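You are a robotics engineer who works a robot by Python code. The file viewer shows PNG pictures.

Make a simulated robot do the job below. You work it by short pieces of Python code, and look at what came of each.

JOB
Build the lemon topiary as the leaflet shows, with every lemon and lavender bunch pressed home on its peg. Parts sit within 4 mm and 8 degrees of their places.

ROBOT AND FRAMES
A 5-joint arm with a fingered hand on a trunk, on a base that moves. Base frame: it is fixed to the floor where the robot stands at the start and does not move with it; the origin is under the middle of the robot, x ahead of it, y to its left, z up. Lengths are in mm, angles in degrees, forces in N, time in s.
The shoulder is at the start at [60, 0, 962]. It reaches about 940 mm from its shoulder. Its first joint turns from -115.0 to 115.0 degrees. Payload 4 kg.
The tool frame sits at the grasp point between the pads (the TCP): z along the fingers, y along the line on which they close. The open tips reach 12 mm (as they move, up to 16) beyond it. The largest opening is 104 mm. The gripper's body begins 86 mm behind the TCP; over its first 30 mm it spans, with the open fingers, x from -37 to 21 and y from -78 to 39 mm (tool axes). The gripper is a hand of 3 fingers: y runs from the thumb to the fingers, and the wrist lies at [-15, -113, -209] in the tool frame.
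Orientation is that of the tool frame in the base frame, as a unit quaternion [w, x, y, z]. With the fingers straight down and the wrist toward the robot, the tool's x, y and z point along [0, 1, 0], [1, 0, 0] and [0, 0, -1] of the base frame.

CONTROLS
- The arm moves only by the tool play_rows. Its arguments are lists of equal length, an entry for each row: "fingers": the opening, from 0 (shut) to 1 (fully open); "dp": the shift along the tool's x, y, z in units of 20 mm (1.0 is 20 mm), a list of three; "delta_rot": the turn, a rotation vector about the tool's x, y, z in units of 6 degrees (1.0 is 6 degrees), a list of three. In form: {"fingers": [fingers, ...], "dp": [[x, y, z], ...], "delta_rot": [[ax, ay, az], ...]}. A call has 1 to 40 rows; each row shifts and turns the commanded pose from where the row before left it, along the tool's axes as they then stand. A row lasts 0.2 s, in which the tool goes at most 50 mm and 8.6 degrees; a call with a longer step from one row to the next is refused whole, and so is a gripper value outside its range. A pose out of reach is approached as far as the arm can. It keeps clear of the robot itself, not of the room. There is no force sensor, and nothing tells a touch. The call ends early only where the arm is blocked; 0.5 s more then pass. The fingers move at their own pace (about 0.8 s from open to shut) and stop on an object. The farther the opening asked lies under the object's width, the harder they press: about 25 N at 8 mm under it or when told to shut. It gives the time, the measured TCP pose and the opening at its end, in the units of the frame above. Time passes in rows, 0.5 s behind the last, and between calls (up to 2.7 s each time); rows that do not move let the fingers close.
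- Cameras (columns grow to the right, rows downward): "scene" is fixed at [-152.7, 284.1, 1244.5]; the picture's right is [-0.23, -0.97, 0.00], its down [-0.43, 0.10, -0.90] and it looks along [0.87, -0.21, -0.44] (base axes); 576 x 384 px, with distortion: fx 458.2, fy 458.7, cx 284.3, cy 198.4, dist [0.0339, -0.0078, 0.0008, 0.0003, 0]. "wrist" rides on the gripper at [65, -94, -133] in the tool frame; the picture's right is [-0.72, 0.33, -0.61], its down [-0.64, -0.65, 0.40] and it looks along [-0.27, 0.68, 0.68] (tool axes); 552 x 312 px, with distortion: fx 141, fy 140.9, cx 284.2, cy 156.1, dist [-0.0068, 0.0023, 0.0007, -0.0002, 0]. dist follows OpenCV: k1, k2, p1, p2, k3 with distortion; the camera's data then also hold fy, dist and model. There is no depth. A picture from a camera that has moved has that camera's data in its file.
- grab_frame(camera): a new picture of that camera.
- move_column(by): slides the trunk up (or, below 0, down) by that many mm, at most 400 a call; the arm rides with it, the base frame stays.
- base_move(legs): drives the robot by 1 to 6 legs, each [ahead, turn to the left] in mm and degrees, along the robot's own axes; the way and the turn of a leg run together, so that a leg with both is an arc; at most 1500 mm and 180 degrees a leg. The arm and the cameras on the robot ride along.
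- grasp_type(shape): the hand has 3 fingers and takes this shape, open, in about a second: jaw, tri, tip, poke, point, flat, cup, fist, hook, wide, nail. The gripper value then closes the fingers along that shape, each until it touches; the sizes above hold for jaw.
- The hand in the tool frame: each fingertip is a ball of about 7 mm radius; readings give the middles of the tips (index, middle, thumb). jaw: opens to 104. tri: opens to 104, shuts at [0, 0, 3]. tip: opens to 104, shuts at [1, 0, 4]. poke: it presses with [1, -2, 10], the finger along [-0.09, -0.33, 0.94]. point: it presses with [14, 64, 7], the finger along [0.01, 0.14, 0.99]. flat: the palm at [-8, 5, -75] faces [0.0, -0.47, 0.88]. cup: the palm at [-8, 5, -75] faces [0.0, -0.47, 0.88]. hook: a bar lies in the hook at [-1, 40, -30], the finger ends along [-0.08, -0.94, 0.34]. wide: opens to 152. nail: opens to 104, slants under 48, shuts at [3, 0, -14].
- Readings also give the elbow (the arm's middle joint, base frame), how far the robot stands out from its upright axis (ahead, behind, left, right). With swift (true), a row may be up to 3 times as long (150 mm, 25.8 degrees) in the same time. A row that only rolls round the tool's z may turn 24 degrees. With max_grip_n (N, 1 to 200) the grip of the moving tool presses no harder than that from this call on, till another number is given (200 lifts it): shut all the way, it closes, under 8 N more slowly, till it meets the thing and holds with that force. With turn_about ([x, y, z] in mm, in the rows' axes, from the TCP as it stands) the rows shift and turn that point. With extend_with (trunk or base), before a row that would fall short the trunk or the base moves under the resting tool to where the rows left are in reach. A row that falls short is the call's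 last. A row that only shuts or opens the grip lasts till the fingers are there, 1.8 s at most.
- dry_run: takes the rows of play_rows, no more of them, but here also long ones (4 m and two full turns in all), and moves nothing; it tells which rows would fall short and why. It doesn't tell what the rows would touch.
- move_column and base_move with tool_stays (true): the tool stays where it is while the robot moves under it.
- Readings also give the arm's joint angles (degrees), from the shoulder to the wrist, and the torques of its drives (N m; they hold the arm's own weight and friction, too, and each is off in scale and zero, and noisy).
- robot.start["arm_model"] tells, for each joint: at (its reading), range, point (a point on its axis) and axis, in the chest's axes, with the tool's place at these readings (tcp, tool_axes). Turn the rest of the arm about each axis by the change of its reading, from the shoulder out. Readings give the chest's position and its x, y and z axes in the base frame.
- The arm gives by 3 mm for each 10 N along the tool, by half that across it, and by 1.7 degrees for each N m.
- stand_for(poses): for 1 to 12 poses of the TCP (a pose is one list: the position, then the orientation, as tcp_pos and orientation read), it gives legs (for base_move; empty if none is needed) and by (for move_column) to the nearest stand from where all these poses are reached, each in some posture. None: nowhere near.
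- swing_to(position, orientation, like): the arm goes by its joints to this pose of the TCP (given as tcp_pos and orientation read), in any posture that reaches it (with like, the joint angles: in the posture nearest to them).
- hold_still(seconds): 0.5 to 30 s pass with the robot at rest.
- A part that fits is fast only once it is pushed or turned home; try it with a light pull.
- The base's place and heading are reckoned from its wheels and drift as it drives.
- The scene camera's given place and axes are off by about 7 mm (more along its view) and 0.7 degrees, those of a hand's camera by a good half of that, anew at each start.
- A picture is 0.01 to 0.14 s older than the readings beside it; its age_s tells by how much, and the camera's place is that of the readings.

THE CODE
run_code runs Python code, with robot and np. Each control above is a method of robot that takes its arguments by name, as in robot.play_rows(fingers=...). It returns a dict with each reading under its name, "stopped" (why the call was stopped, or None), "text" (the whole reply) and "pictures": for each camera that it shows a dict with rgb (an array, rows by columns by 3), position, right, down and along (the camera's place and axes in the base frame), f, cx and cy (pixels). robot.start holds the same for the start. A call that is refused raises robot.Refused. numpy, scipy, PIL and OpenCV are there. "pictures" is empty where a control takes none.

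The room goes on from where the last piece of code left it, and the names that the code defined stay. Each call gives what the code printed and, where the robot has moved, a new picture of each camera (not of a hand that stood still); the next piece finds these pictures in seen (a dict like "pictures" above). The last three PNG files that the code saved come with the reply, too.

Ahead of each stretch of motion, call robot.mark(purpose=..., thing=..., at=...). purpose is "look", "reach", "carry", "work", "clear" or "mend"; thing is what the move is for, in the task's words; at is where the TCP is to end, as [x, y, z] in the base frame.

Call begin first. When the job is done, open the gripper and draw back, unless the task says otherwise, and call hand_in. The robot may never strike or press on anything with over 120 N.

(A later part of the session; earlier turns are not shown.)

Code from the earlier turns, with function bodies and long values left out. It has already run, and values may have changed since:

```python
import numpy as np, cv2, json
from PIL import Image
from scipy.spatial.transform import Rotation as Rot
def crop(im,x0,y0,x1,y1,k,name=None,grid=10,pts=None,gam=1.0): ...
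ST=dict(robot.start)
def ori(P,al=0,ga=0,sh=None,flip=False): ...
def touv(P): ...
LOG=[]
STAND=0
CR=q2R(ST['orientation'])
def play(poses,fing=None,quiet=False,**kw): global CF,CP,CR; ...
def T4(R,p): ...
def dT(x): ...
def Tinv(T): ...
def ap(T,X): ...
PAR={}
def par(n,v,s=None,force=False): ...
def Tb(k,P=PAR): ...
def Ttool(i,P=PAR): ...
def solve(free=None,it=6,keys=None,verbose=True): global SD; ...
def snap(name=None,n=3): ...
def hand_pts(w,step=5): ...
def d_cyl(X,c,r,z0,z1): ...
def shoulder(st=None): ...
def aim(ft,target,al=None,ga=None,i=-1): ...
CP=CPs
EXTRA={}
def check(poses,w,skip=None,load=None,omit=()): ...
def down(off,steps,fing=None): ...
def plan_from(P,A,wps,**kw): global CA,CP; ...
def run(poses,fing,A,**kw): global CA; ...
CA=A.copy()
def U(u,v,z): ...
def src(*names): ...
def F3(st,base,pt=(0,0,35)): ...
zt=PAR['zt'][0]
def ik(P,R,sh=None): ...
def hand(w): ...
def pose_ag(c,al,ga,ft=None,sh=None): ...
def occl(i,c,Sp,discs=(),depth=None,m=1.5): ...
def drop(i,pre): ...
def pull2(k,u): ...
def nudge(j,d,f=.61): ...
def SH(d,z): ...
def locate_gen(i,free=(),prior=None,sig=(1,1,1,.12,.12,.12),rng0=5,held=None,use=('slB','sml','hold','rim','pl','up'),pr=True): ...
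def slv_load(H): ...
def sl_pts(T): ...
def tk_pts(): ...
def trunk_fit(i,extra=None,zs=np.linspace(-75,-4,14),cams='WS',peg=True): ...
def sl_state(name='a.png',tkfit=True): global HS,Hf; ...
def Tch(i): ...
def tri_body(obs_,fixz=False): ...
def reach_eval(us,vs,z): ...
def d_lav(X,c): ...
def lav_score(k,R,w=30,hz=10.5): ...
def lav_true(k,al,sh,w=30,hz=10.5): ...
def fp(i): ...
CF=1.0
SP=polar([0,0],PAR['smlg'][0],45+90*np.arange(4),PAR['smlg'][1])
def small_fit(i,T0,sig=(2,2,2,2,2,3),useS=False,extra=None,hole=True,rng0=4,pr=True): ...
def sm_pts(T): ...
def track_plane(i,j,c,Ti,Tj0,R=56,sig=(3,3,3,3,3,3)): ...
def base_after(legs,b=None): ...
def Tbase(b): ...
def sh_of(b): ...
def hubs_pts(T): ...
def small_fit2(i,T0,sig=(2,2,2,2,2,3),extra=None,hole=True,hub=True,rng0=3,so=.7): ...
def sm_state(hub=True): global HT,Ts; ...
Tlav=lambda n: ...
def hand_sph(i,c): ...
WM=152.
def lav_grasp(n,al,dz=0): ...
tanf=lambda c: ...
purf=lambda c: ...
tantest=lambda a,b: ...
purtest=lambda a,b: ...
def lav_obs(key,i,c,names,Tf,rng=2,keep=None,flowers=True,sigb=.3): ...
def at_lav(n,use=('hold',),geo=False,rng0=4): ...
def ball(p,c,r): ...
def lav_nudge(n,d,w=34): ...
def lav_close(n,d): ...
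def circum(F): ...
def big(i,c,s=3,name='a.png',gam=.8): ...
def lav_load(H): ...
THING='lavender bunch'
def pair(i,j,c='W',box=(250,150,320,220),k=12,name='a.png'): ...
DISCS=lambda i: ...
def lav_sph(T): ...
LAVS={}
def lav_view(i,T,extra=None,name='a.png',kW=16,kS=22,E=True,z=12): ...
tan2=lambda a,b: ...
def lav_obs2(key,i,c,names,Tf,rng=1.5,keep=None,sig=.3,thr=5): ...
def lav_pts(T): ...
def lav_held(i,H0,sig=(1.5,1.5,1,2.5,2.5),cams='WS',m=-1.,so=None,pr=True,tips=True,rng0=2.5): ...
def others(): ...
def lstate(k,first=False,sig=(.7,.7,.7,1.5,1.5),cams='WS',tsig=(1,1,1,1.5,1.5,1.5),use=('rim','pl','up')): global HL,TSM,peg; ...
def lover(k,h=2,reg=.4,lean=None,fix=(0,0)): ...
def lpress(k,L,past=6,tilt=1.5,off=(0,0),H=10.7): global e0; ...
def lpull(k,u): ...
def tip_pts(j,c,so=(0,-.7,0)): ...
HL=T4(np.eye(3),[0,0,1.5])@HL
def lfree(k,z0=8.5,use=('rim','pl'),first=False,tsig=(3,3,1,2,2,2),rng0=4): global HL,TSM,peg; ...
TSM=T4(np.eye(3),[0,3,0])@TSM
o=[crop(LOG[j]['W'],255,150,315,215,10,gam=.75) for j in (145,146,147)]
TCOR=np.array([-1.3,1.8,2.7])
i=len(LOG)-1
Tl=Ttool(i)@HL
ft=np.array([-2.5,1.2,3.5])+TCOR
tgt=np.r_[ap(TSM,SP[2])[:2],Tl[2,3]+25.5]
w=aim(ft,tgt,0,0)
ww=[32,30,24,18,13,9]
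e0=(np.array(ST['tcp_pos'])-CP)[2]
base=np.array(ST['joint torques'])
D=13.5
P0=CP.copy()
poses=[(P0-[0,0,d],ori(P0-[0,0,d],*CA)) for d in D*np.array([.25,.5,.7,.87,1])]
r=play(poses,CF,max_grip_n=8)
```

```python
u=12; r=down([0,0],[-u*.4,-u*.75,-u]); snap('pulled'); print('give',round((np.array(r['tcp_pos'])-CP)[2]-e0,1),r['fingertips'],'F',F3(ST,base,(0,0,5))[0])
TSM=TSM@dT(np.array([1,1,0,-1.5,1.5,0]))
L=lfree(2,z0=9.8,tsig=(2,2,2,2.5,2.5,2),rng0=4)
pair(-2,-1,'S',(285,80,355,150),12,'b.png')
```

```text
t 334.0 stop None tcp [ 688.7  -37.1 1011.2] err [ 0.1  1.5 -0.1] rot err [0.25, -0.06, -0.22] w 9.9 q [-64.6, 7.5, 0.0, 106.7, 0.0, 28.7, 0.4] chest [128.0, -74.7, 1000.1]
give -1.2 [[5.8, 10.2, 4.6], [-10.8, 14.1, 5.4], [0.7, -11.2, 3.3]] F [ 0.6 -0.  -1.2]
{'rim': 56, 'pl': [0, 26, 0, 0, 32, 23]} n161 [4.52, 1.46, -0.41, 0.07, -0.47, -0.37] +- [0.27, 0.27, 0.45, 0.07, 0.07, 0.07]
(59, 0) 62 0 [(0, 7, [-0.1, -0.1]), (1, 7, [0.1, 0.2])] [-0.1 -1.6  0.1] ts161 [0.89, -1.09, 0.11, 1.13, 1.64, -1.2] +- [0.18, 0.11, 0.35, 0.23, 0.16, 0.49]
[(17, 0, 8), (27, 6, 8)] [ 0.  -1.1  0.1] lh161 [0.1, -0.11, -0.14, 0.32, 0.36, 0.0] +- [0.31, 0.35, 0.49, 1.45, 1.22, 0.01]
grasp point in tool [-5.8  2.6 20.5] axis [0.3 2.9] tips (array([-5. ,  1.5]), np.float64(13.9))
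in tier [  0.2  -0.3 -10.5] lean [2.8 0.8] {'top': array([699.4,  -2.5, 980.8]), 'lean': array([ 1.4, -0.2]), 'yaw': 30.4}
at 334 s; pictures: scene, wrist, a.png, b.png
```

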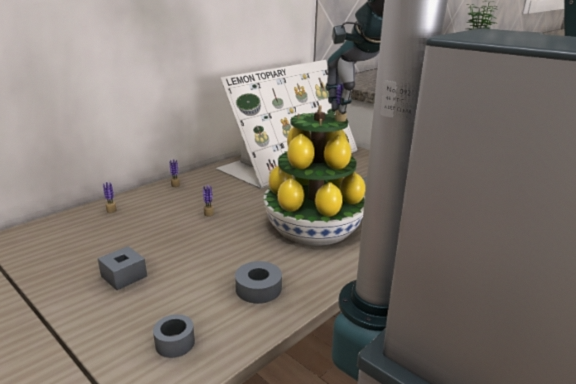

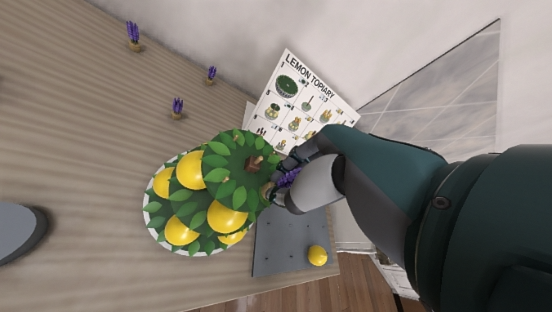

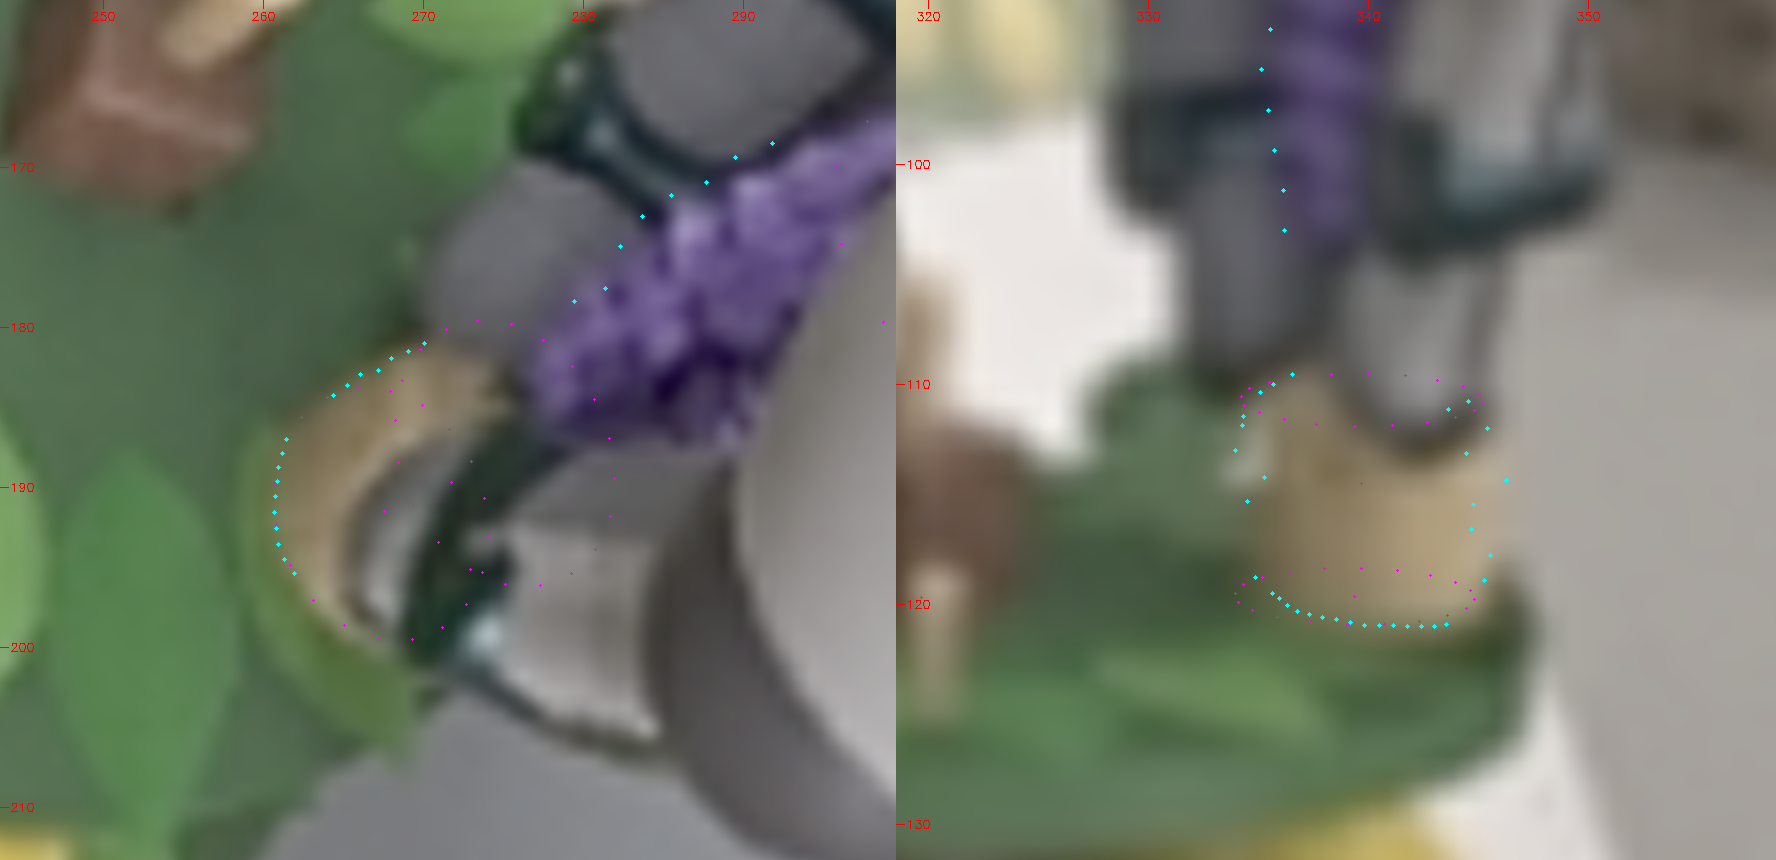

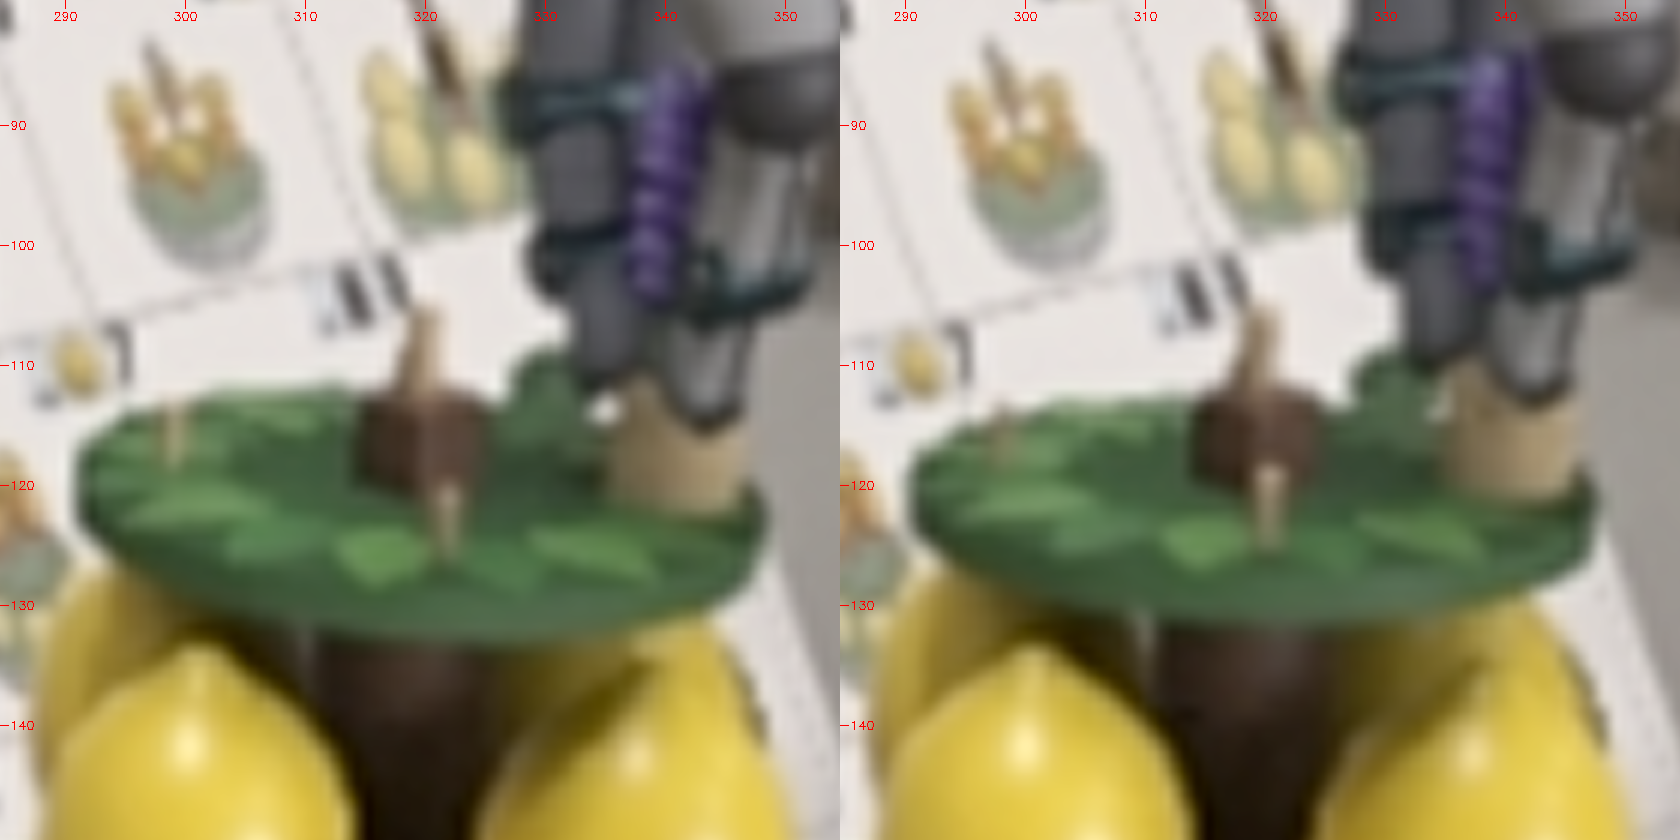

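```python
FTL=np.array([-3.,1.2,3.7]); HN=25.     # true tool point between the tips; its height over the bunch's bottom
SPG=ap(T4(Rot.from_euler('z',31.3,degrees=True).as_matrix(),[699.5,-1.8,979.9]),SP*[1,1,0])
sh=shoulder(); print(sh,touv(ap(Tb(STAND),sh)[:2]))
for al in (-15,-10,-5,0,5):
    print('peg1',al,lav_true(1,al,sh,w=26,hz=HN), ik(*pose_ag(np.r_[PAR['lavA'][:2],zt+HN],al,0,ft=FTL)))
for u,v in ((200,-190),(200,-260),(200,-120),(180,-190)):
  sh2=U(u,v,1000)
  for k,n in((3,'D'),(0,'B')):
    print((u,v),k,[(al,lav_true(k,al,sh2,w=26,hz=HN)[0],ik(*pose_ag(np.r_[PAR['lav'+n][:2],zt+HN],al,0,ft=FTL,sh=sh2),sh2)['d']) for al in(-10,-5,0,5,10)])
```

```text
[ 160.8 -124.9 1000.1] [  67.1 -189.1]
peg1 -15 ([8, 37, -3], 2, 112) {'q1': 86, 'q2': 57, 'q4': 70, 'q6': 14, 'r': 612, 'd': 613}
peg1 -10 ([6, 34, -3], 3, 111) {'q1': 85, 'q2': 58, 'q4': 68, 'q6': 16, 'r': 617, 'd': 618}
peg1 -5 ([2, 32, 2], 3, 110) {'q1': 85, 'q2': 58, 'q4': 67, 'q6': 18, 'r': 620, 'd': 621}
peg1 0 ([-2, 27, 4], 3, 110) {'q1': 84, 'q2': 58, 'q4': 67, 'q6': 18, 'r': 620, 'd': 620}
peg1 5 ([-5, 19, 7], 3, 111) {'q1': 84, 'q2': 58, 'q4': 68, 'q6': 17, 'r': 617, 'd': 618}
(200, -190) 3 [(-10, [3, 21, 8], 663), (-5, [2, 22, 9], 666), (0, [0, 23, 10], 666), (5, [-1, 24, 10], 663), (10, [-1, 24, 9], 658)]
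(200, -190) 0 [(-10, [20, 4, 33], 681), (-5, [23, 5, 31], 683), (0, [25, 6, 26], 683), (5, [28, 6, 19], 680), (10, [27, 5, 12], 675)]
(200, -260) 3 [(-10, [6, 23, 3], 675), (-5, [4, 27, 4], 678), (0, [3, 28, 5], 678), (5, [1, 29, 6], 675), (10, [0, 28, 4], 670)]
(200, -260) 0 [(-10, [17, -1, 36], 676), (-5, [20, 0, 34], 679), (0, [22, 1, 29], 679), (5, [25, 2, 20], 676), (10, [26, 1, 14], 671)]
(200, -120) 3 [(-10, [0, 16, 13], 657), (-5, [-1, 17, 14], 660), (0, [-1, 18, 15], 660), (5, [-1, 20, 14], 657), (10, [0, 21, 13], 652)]
(200, -120) 0 [(-10, [23, 9, 31], 691), (-5, [26, 10, 28], 694), (0, [28, 11, 23], 694), (5, [26, 11, 17], 691), (10, [24, 9, 8], 686)]
(180, -190) 3 [(-10, [3, 22, 8], 683), (-5, [2, 23, 9], 686), (0, [0, 23, 9], 686), (5, [-1, 25, 9], 683), (10, [-1, 25, 8], 678)]
(180, -190) 0 [(-10, [20, 3, 34], 701), (-5, [22, 5, 31], 703), (0, [25, 5, 26], 703), (5, [28, 6, 19], 700), (10, [27, 4, 12], 695)]
at 334 s; pictures: none, as the robot has not moved
```

```python
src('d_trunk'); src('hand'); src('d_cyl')
def d_trunk(X):
    c=np.array([700.2,-1.5]); q=(X[:,:2]-c)@Rot.from_euler('z',32,degrees=True).as_matrix()[:2,:2]
    e=np.c_[np.abs(q)-8.7,X[:,2]-996]; box=np.linalg.norm(np.maximum(e,0),axis=1)+np.minimum(e.max(1),0)
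    return np.minimum(box,d_cyl(X,c,3.2,990,1012))
for al in (-15,-10,-5,0,5):
    print('peg1',al,[lav_true(1,al,sh,w=w_,hz=HN)[0] for w_ in(12,24)])
for u,v in ((200,-190),(200,-150)):
  sh2=U(u,v,1000)
  for k,n in((3,'D'),(0,'B')):
    print((u,v),k,[(al,lav_true(k,al,sh2,w=24,hz=HN)[0]) for al in(-10,-5,0,5,10)])
```

```text
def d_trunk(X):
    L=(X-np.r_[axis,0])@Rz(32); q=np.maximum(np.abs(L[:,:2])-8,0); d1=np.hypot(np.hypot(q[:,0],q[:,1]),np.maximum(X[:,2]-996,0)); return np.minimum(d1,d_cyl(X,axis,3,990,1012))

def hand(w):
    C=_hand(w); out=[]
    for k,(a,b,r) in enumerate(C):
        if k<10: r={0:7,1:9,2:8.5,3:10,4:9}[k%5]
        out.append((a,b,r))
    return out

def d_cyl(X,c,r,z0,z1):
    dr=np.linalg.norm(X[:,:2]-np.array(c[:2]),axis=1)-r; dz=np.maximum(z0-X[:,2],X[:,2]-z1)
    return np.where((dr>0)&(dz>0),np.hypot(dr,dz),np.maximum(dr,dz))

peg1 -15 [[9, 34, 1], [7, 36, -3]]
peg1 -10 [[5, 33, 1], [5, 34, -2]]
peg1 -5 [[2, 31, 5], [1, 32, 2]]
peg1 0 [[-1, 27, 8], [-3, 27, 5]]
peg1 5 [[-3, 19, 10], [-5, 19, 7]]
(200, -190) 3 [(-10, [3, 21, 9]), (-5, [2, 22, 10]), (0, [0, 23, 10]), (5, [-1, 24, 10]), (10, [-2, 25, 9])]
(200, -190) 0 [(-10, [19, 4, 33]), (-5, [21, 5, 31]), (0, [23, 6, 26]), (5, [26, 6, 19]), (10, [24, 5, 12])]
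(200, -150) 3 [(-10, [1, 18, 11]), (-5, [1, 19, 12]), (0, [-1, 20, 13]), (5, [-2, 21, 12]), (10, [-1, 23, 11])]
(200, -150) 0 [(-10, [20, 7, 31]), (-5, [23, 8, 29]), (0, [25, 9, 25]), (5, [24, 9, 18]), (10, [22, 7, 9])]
at 334 s; pictures: none, as the robot has not moved
```

```python
for c in hand(12): print(c)
P,R=pose_ag(SPG[1]+[0,0,HN],0,0,ft=FTL); Rw=Tb(STAND)[:3,:3]@R; Pw=SPG[1]+[0,0,HN]-Rw@FTL
print(Rw, Rw.T@(np.array([700.2,-1.5,1012])-Pw), Rw.T@(SPG[0]-Pw), Rw.T@(SPG[2]-Pw))
H=hand_pts(12,3); X=H[:,:3]@Rw.T+Pw; d=d_trunk(X)-H[:,3]; j=d.argmin(); print(H[j],d[j])
print(touv(SPG[1][:2]),touv(SPG[0][:2]),touv(SPG[3][:2]),touv([700.2,-1.5]))
```

```text
(array([ 6. , 13. ,  4.5]), array([ 6. , 21. , -6.5]), 7)
(array([ 6. , 21. , -6.5]), array([ 6. , 21. , -6.5]), 9)
(array([ 6. , 21. , -6.5]), array([  7.2,  29.8, -29.5]), 8.5)
(array([  7.2,  29.8, -29.5]), array([  7.2,  29.8, -29.5]), 10)
(array([  7.2,  29.8, -29.5]), array([ 12.,  22., -71.]), 9)
(array([-11.5,  13. ,   4.5]), array([-11.5,  25.4,  -6.5]), 7)
(array([-11.5,  25.4,  -6.5]), array([-11.5,  25.4,  -6.5]), 9)
(array([-11.5,  25.4,  -6.5]), array([-10.8,  39.1, -29.5]), 8.5)
(array([-10.8,  39.1, -29.5]), array([-10.8,  39.1, -29.5]), 10)
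(array([-10.8,  39.1, -29.5]), array([ -8.,  31., -71.]), 9)
(array([  0., -13.,   4.]), array([  0. , -20.5, -11. ]), 7.7)
(array([  0. , -20.5, -11. ]), array([  0. , -20.5, -11. ]), 10)
(array([  0. , -20.5, -11. ]), array([  0. , -34.8, -48. ]), 8)
(array([  0. , -34.8, -48. ]), array([  0. , -34.8, -48. ]), 12)
(array([  2. , -33.2, -62. ]), array([  3., -33., -92.]), 15)
(array([  8.,  22., -88.]), array([   8.,  -45., -122.]), 16)
(array([-20.,  22., -88.]), array([ -20.,  -45., -122.]), 16)
(array([ -15.1,  -51.5, -127. ]), array([ -15.1,  -77.3, -161.3]), 34)
(array([ -15.1,  -89.4, -177.3]), array([ -15.1, -113.4, -209.2]), 39)
(array([  70., -103., -143.]), array([  70., -103., -143.]), 18)
(array([  70., -103., -143.]), array([ -15.1,  -68.3, -149.3]), 6)
[[-0.2  1.   0. ]
 [ 1.   0.2  0. ]
 [ 0.   0.  -1. ]] [-22.2  39.5  -3.4] [15.2 58.  28.7] [-59.8  19.4  28.7]
[-11.5  25.4  -6.5   9. ] 5.839740524336378
[ 563.4 -341. ] [ 623.1 -341.6] [ 622.4 -401.3] [ 593.7 -371.3]
at 334 s; pictures: none, as the robot has not moved
```

```python
def lav_true(k,al,sh,w=30,hz=25):
    P,R=pose_ag(SPG[k]+[0,0,hz],al,0,ft=FTL,sh=sh); Rw=Tb(STAND)[:3,:3]@R; q=[ik(P+[0,0,dz],R,sh) for dz in (0,40)]
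    return lav_score(k,Rw,w,hz)[:3],min(x['q2'] for x in q),max(x['q4'] for x in q)
for al in (-10,-5,0,5):
    print('peg1',al,[lav_true(1,al,sh,w=w_,hz=HN)[0] for w_ in(12,24)])
for u,v in ((200,-190),(200,-150),(200,-230)):
  sh2=U(u,v,1000)
  for k,n in((3,'D'),(0,'B')):
    print((u,v),k,[(al,lav_true(k,al,sh2,w=24,hz=HN)[0]) for al in(-10,-5,0,5,10)])
```

```text
peg1 -10 [[11, 33, 1], [9, 34, -2]]
peg1 -5 [[8, 32, 5], [6, 32, 2]]
peg1 0 [[6, 28, 8], [2, 29, 5]]
peg1 5 [[5, 24, 10], [0, 24, 7]]
(200, -190) 3 [(-10, [7, 26, 9]), (-5, [6, 26, 10]), (0, [5, 28, 11]), (5, [4, 26, 12]), (10, [4, 25, 12])]
(200, -190) 0 [(-10, [20, 5, 34]), (-5, [22, 6, 31]), (0, [25, 7, 28]), (5, [27, 8, 22]), (10, [24, 8, 14])]
(200, -150) 3 [(-10, [6, 23, 12]), (-5, [5, 24, 13]), (0, [4, 25, 14]), (5, [4, 25, 14]), (10, [4, 23, 14])]
(200, -150) 0 [(-10, [21, 8, 32]), (-5, [24, 9, 30]), (0, [26, 10, 25]), (5, [25, 10, 19]), (10, [23, 10, 11])]
(200, -230) 3 [(-10, [9, 28, 6]), (-5, [7, 29, 8]), (0, [6, 30, 9]), (5, [5, 28, 9]), (10, [5, 27, 9])]
(200, -230) 0 [(-10, [18, 2, 35]), (-5, [21, 4, 33]), (0, [23, 5, 30]), (5, [25, 5, 25]), (10, [26, 5, 17])]
at 334 s; pictures: none, as the robot has not moved
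```

```python
FTC=np.array([-4.7,2.6,6.3])  # stem-grip point in the camera-fitted tool frame
NB=np.array([3.,1.,.5])
LAVS[2]=T4(np.eye(3),SPG[2]); EXTRA['on2']=lambda X:d_lav(X,SPG[2])
print(EXTRA['lavA'], PAR['lavA'])
def neck_grasp(n,al,dz=0): return pose_ag(np.r_[PAR['lav'+n][:2],zt+27+dz],al,0,ft=FTC+NB)
al=-5
PA,RA=neck_grasp('A',al,dz=6); print(PA,touv(ap(Tb(STAND),PA)[:2]))
P0=CP-[0,0,2]
rel=[(CP-[0,0,d],ori(CP-[0,0,d],*CA)) for d in(2,2)]; frel=[20,30]
wps=[(P0+[0,0,35],0,0),(P0+[0,0,66],0,0),(U(640,-320,1075),-2,0),(U(770,-250,950),al,0),(PA+[0,0,75],al,0),(PA+[0,0,35],al,0),(PA,al,0)]
poses,A=plan_from(P0,CA,wps,v=36); n=len(poses); ww=np.interp(np.arange(n),[0,3,7,n],[30,32,44,44])
for j in range(1,n): print(j,touv(ap(Tb(STAND),poses[j][0])[:2]).round(),poses[j][0][2].round(),check(poses[j-1:j+1],ww[j]))
```

```text
<function <lambda> at 0x7f4ba3188400> [805.8 219.5 744.9]
[802.6 224.8 777.4] [ 796.5 -237.3]
1 [ 559. -399.] 1062.0 {'trunk': 25, 'upper': 54, 'top': 35, 'on2': 1}
2 [ 575. -383.] 1075.0 {'trunk': 48, 'on2': 4}
3 [ 599. -358.] 1075.0 {'trunk': 53, 'on2': 19}
4 [ 625. -333.] 1075.0 {'trunk': 56, 'on2': 38}
5 [ 652. -311.] 1073.0 {}
6 [ 680. -294.] 1060.0 {}
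7 [ 705. -280.] 1039.0 {}
8 [ 728. -269.] 1015.0 {}
9 [ 748. -260.] 988.0 {}
10 [ 766. -252.] 958.0 {}
11 [ 780. -245.] 926.0 {}
12 [ 791. -240.] 893.0 {}
13 [ 796. -237.] 859.0 {'lavA': 41}
14 [ 796. -237.] 823.0 {'lavA': 11}
15 [ 796. -237.] 788.0 {'table': 38, 'lavA': 8}
16 [ 796. -237.] 777.0 {'table': 28, 'lavA': 8}
at 334 s; pictures: none, as the robot has not moved
```

```python
frel=[22,34]
wps=[(P0+[0,0,35],0,0),(P0+[0,0,60],0,0),(P0+[0,0,70],0,0),(U(650,-315,1075),-2,0),(U(770,-250,950),al,0),(PA+[0,0,80],al,0),(PA+[0,0,40],al,0),(PA,al,0)]
poses,A=plan_from(P0,CA,wps,v=32); n=len(poses); ww=np.interp(np.arange(n),[0,3,7,n],[34,36,44,44])
print(check(poses,ww),[ (round(p[0][2]),check(poses[max(j-1,0):j+1],ww[j]).get('on2')) for j,p in enumerate(poses[:5])])
robot.mark(purpose='clear',thing=THING,at=(P0+[0,0,70]).round(1).tolist())
r=play(rel+poses[:3],[x/WM for x in frel+list(ww[:3])],max_grip_n=8)
robot.mark(purpose='reach',thing=THING,at=(PA-[0,0,6]).round(1).tolist())
r=run(poses[3:],[x/WM for x in ww[3:]],A); print(r['fingertips']); snap('around lavender A')
big(-1,'W',3,'b.png'); crop(LOG[-1]['S'],270,60,380,170,9,'c.png',gam=.75);
```

```text
{'trunk': 25, 'table': 28, 'lavA': 8, 'upper': 52, 'top': 33, 'on2': 2} [(1025, 2), (1057, 3), (1079, 3), (1078, 21), (1077, 29)]
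t 335.9 stop None tcp [ 690.2  -28.3 1082.7] err [-0.4  1.4  3.6] rot err [0.38, -0.04, -0.18] w 35.9 q [-65.6, 5.5, 0.0, 97.5, 0.0, 40.0, 0.2] chest [127.9, -74.8, 1000.2]
t 339.4 stop None tcp [804.8 227.6 778.7] err [2.2 2.8 1.3] rot err [0.33, 0.02, -0.4] w 43.3 q [-84.7, 56.6, 0.0, 67.4, 0.0, 18.5, -7.7] chest [127.9, -74.7, 1000.3]
[[5.8, 28.8, 4.1], [-10.9, 29.2, 4.0], [-0.1, -29.1, 3.4]]
at 339 s; pictures: scene, wrist, b.png, c.png
```

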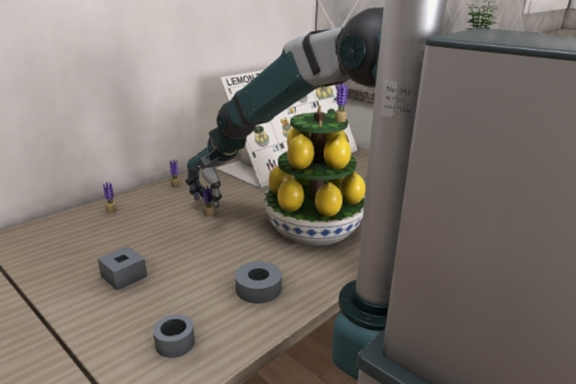

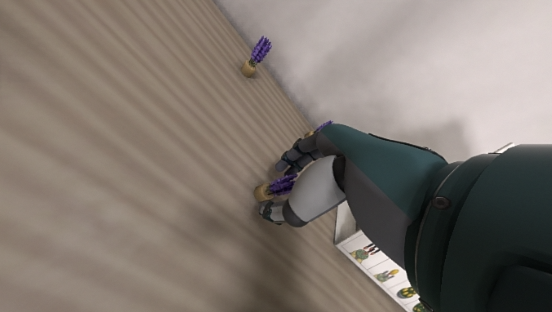

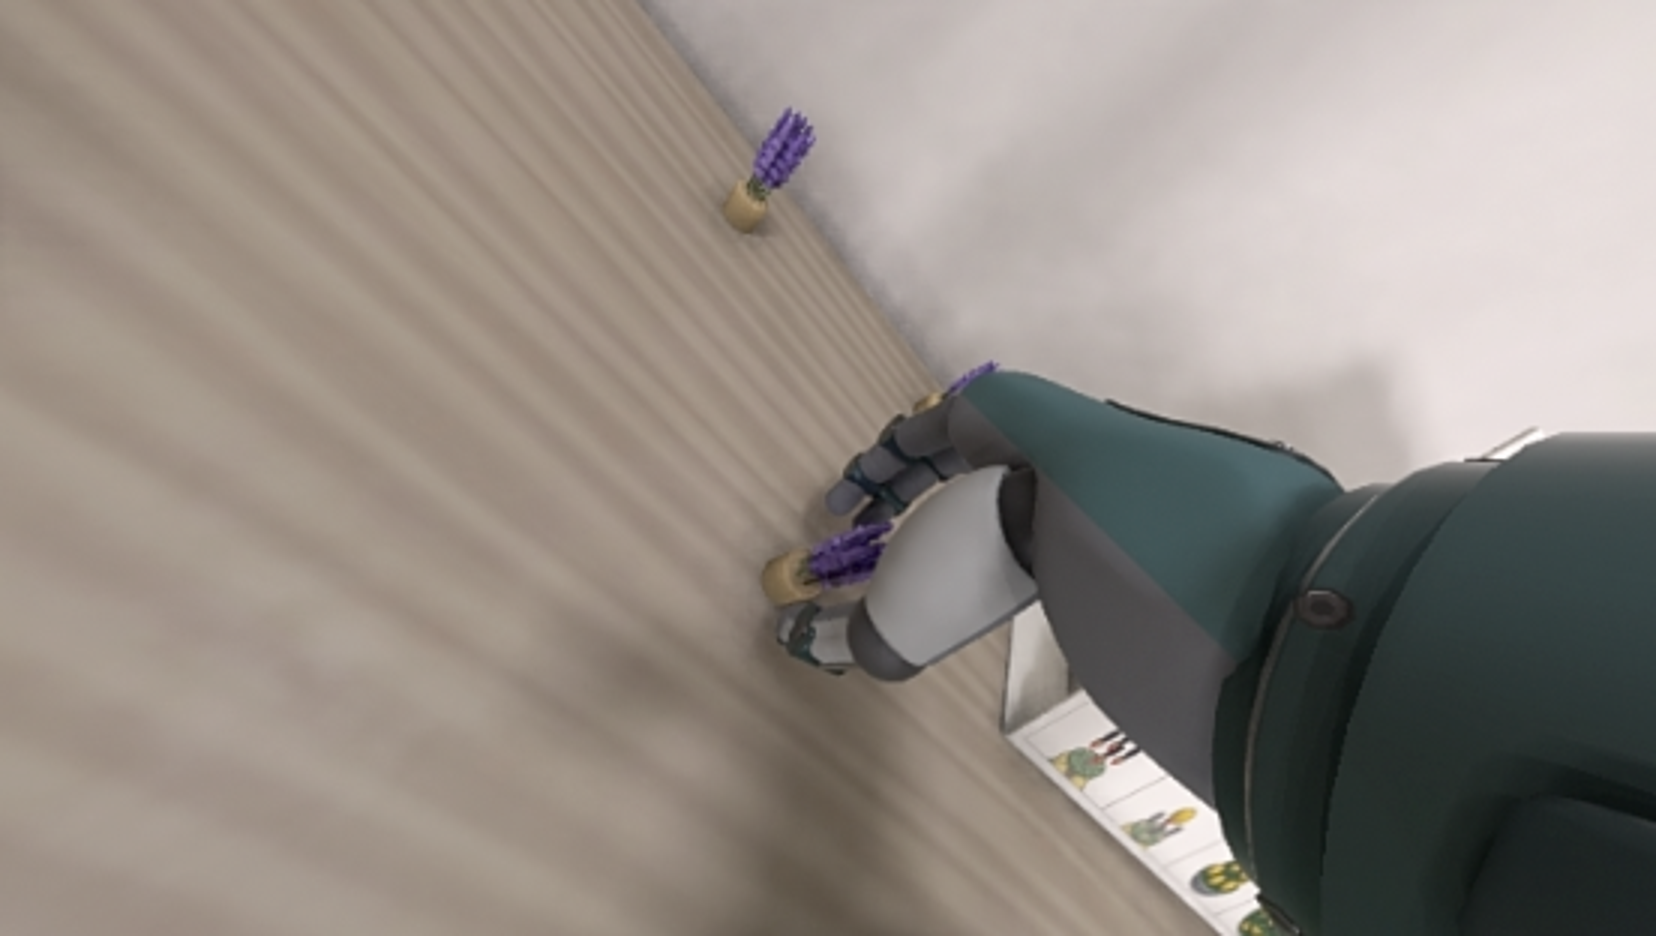

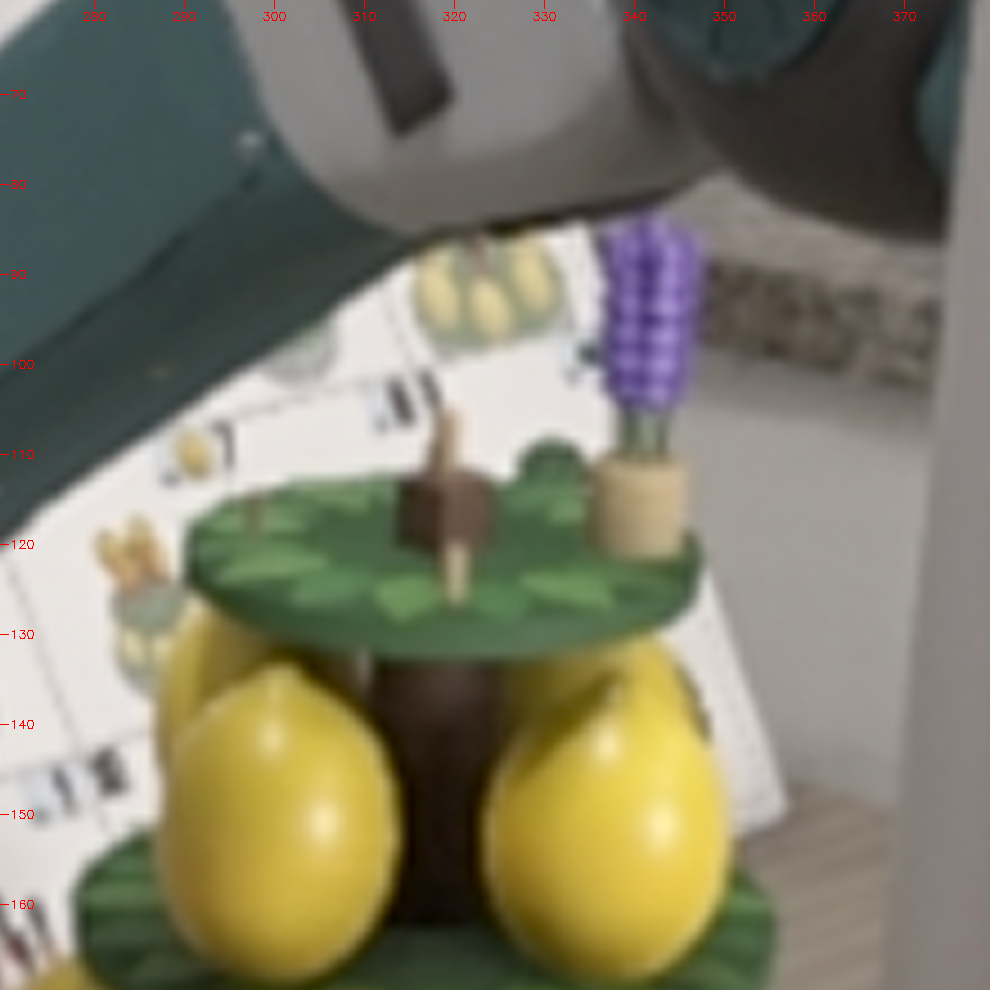

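```python
def at_neck(n,prior,use=(),rng0=4,lvsig=3,cams='WS'):
    i=len(LOG)-1; nn='n%d'%i; par(nn,np.array(prior,float),[1.5,1.5,1.,.15,.15,.15],force=True)
    if use: locate_gen(i,prior=PAR[nn].copy(),sig=(1.5,1.5,1,.15,.15,.15),use=use)
    par('lv',np.r_[PAR['lav'+n][:2]],[lvsig]*2,force=True); Tf=lambda P:T4(np.eye(3),[P['lv'][0],P['lv'][1],zt])
    for it in range(2):
        lav_obs('lv',i,'W',['lv'],Tf,rng=rng0 if it==0 else 2,keep=occl(i,'W',hand_sph(i,'W'),m=0)); solve(['lv'],verbose=False)
    drop(i,'lv')
    for it in range(3):
        o=lav_obs2('lh',i,'W',['lv'],Tf,rng=1.3,keep=occl(i,'W',hand_sph(i,'W'),m=-1)); solve(['lv'],verbose=False)
    T=Tf(PAR); H=Tinv(Ttool(i))@T; x=ap(H,[0,0,27]); print(o,'moved',PAR['lv']-PAR['lav'+n][:2],'neck in tool',x,'off',x-FTC,'in base',CR@(x-FTC))
    Tt=Ttool(i); lav_view(i,T,ap(Tt,np.array(LOG[i]['st']['fingertips'])+TCOR+[0,0,7]),z=25,kW=14,kS=18); drop(i,'lh'); return x,H
x,H=at_neck('A',np.r_[NB,.1,-.3,-.2])
```

```text
(31, 4) moved [-1.2  0.7] neck in tool [-2.8 -1.2 14. ] off [ 1.9 -3.8  7.7] in base [-3.8 -1.2 -7.8]
at 339 s; pictures: a.png
```

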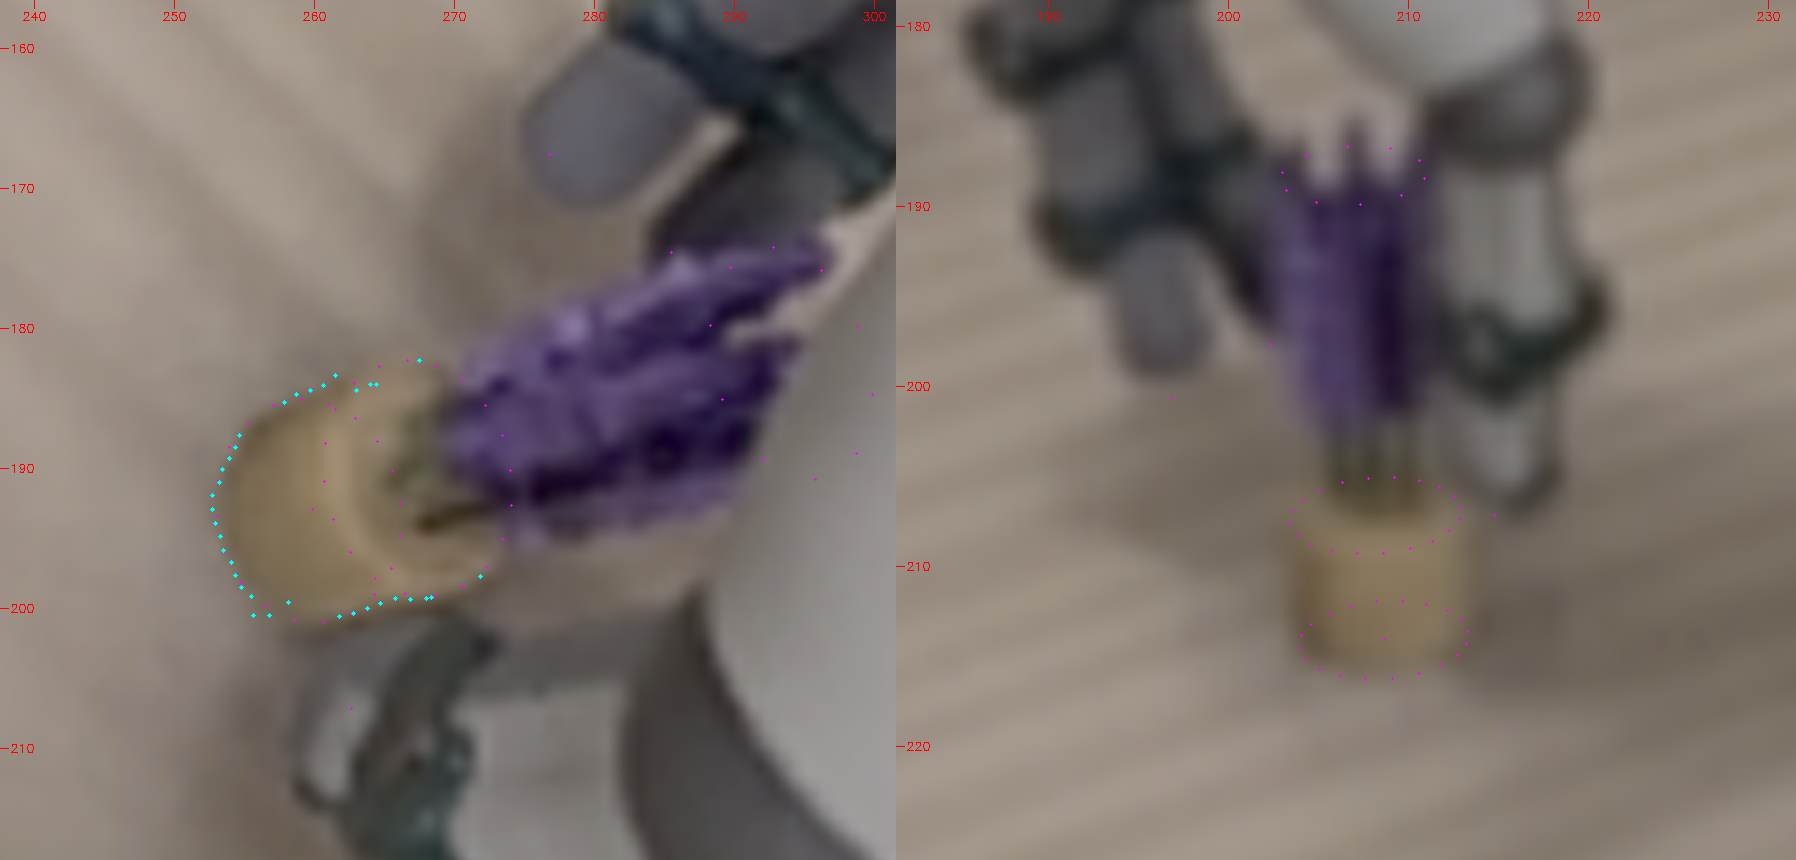

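```python
def neck_nudge(n,x,w=27,reg=.4,dz=0):
    e=np.array(ST['tcp_pos'])-CP; d=CR@(x-FTC)+reg*e+[0,0,dz]; P=CP+d; Pm=CP+d*[1,1,.5]; print('shift',d)
    run([(Pm,ori(Pm,*CA)),(P,ori(P,*CA))],[(CF+w/WM)/2,w/WM],CA); snap('lavender centred'); return at_neck(n,PAR['n%d'%(len(LOG)-2)].copy(),lvsig=5)
x,H=neck_nudge('A',x)
```

```text
shift [-3.  -0.  -7.3]
t 340.3 stop None tcp [802.1 226.  770.9] err [2.5 1.3 0.8] rot err [0.49, 0.07, -0.51] w 31.1 q [-84.9, 57.0, 0.0, 68.2, 0.0, 17.3, -7.6] chest [127.9, -74.7, 1000.3]
(18, 0) moved [ 0.1 -0.4] neck in tool [-6.7  1.6  6.2] off [-2.  -1.  -0.1] in base [ 0.3 -2.2  0.3]
at 340 s; pictures: scene, wrist, a.png
```

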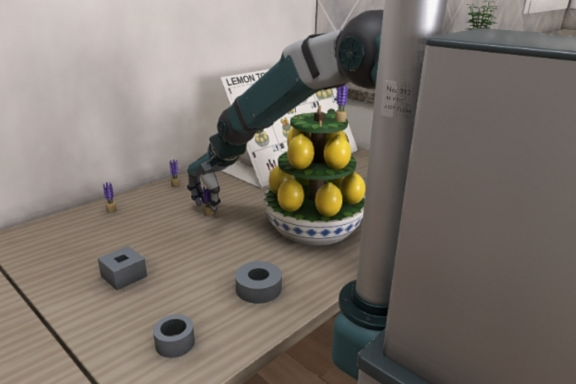

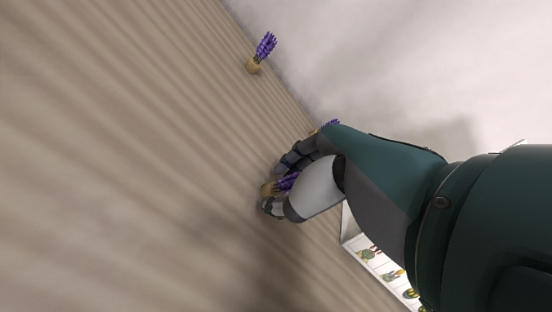

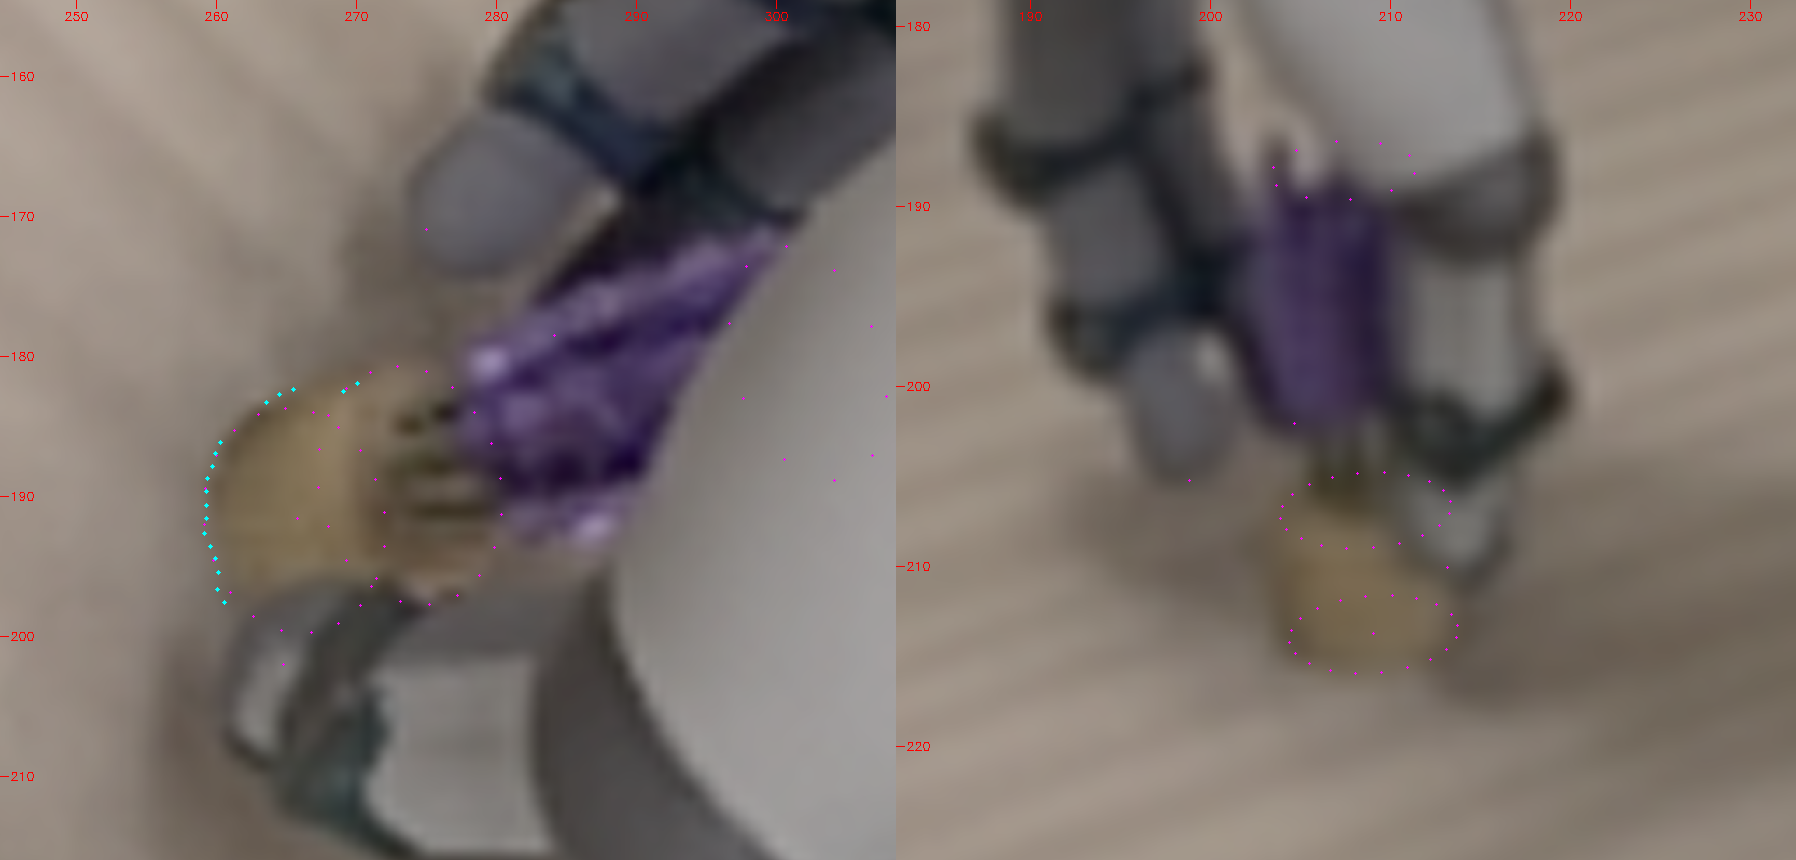

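```python
def neck_close(n,x,reg=.3,dz=0,N=7):
    global HL
    e=np.array(ST['tcp_pos'])-CP; d=CR@(x-FTC)+reg*e*[1,1,0]+[0,0,dz]; P=CP+d; print('shift',d)
    r=run([(P,ori(P,*CA))]*4,[23/WM,18/WM,13/WM,9/WM],CA,max_grip_n=N); print(r['fingertips'],r['grip_width'],circum(np.array(r['fingertips']))); snap('lavender gripped')
    x,H=at_neck(n,PAR['n%d'%(len(LOG)-2)].copy(),lvsig=5); HL=H; return x,H
x,H=neck_close('A',x)
Image.open('a.png').save('b.png')
H2=lav_held(-1,HL,sig=(1.5,1.5,1,4,4),m=-2,so=np.zeros(3)); T=Ttool(len(LOG)-1)@H2; print(T[:3,3],np.degrees(T[:2,2]))
```

```text
shift [ 1.  -1.8  0.3]
t 342.7 stop None tcp [801.7 225.5 771.5] err [1.  2.6 1.1] rot err [0.38, 0.12, -0.34] w 14.0 q [-84.7, 56.9, 0.0, 68.3, 0.0, 17.3, -7.7] chest [128.0, -74.7, 1000.3]
[[5.7, 13.1, 2.5], [-11.1, 14.4, 4.2], [-0.5, -11.5, 1.8]] 14.0 (array([-3.6,  2.4]), np.float64(14.2))
(21, 2) moved [-0.4 -0.9] neck in tool [-5.4  1.9  6.8] off [-0.7 -0.7  0.5] in base [-0.1 -1.  -0.5]
[(21, 2, 4), (28, 3, 6)] [-0.  -0.1 -0.1] lh164 [0.14, 0.32, -0.86, -2.83, -4.47, 0.0] +- [0.62, 0.15, 0.62, 0.98, 2.97, 0.01]
grasp point in tool [-3.8  2.2 24.1] axis [-0.1 -2.1] tips (array([-3.6,  2.4]), np.float64(14.2))
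[806.4 218.4 736.9] [-4.5  2.8]
at 343 s; pictures: scene, wrist, b.png, a.png
```

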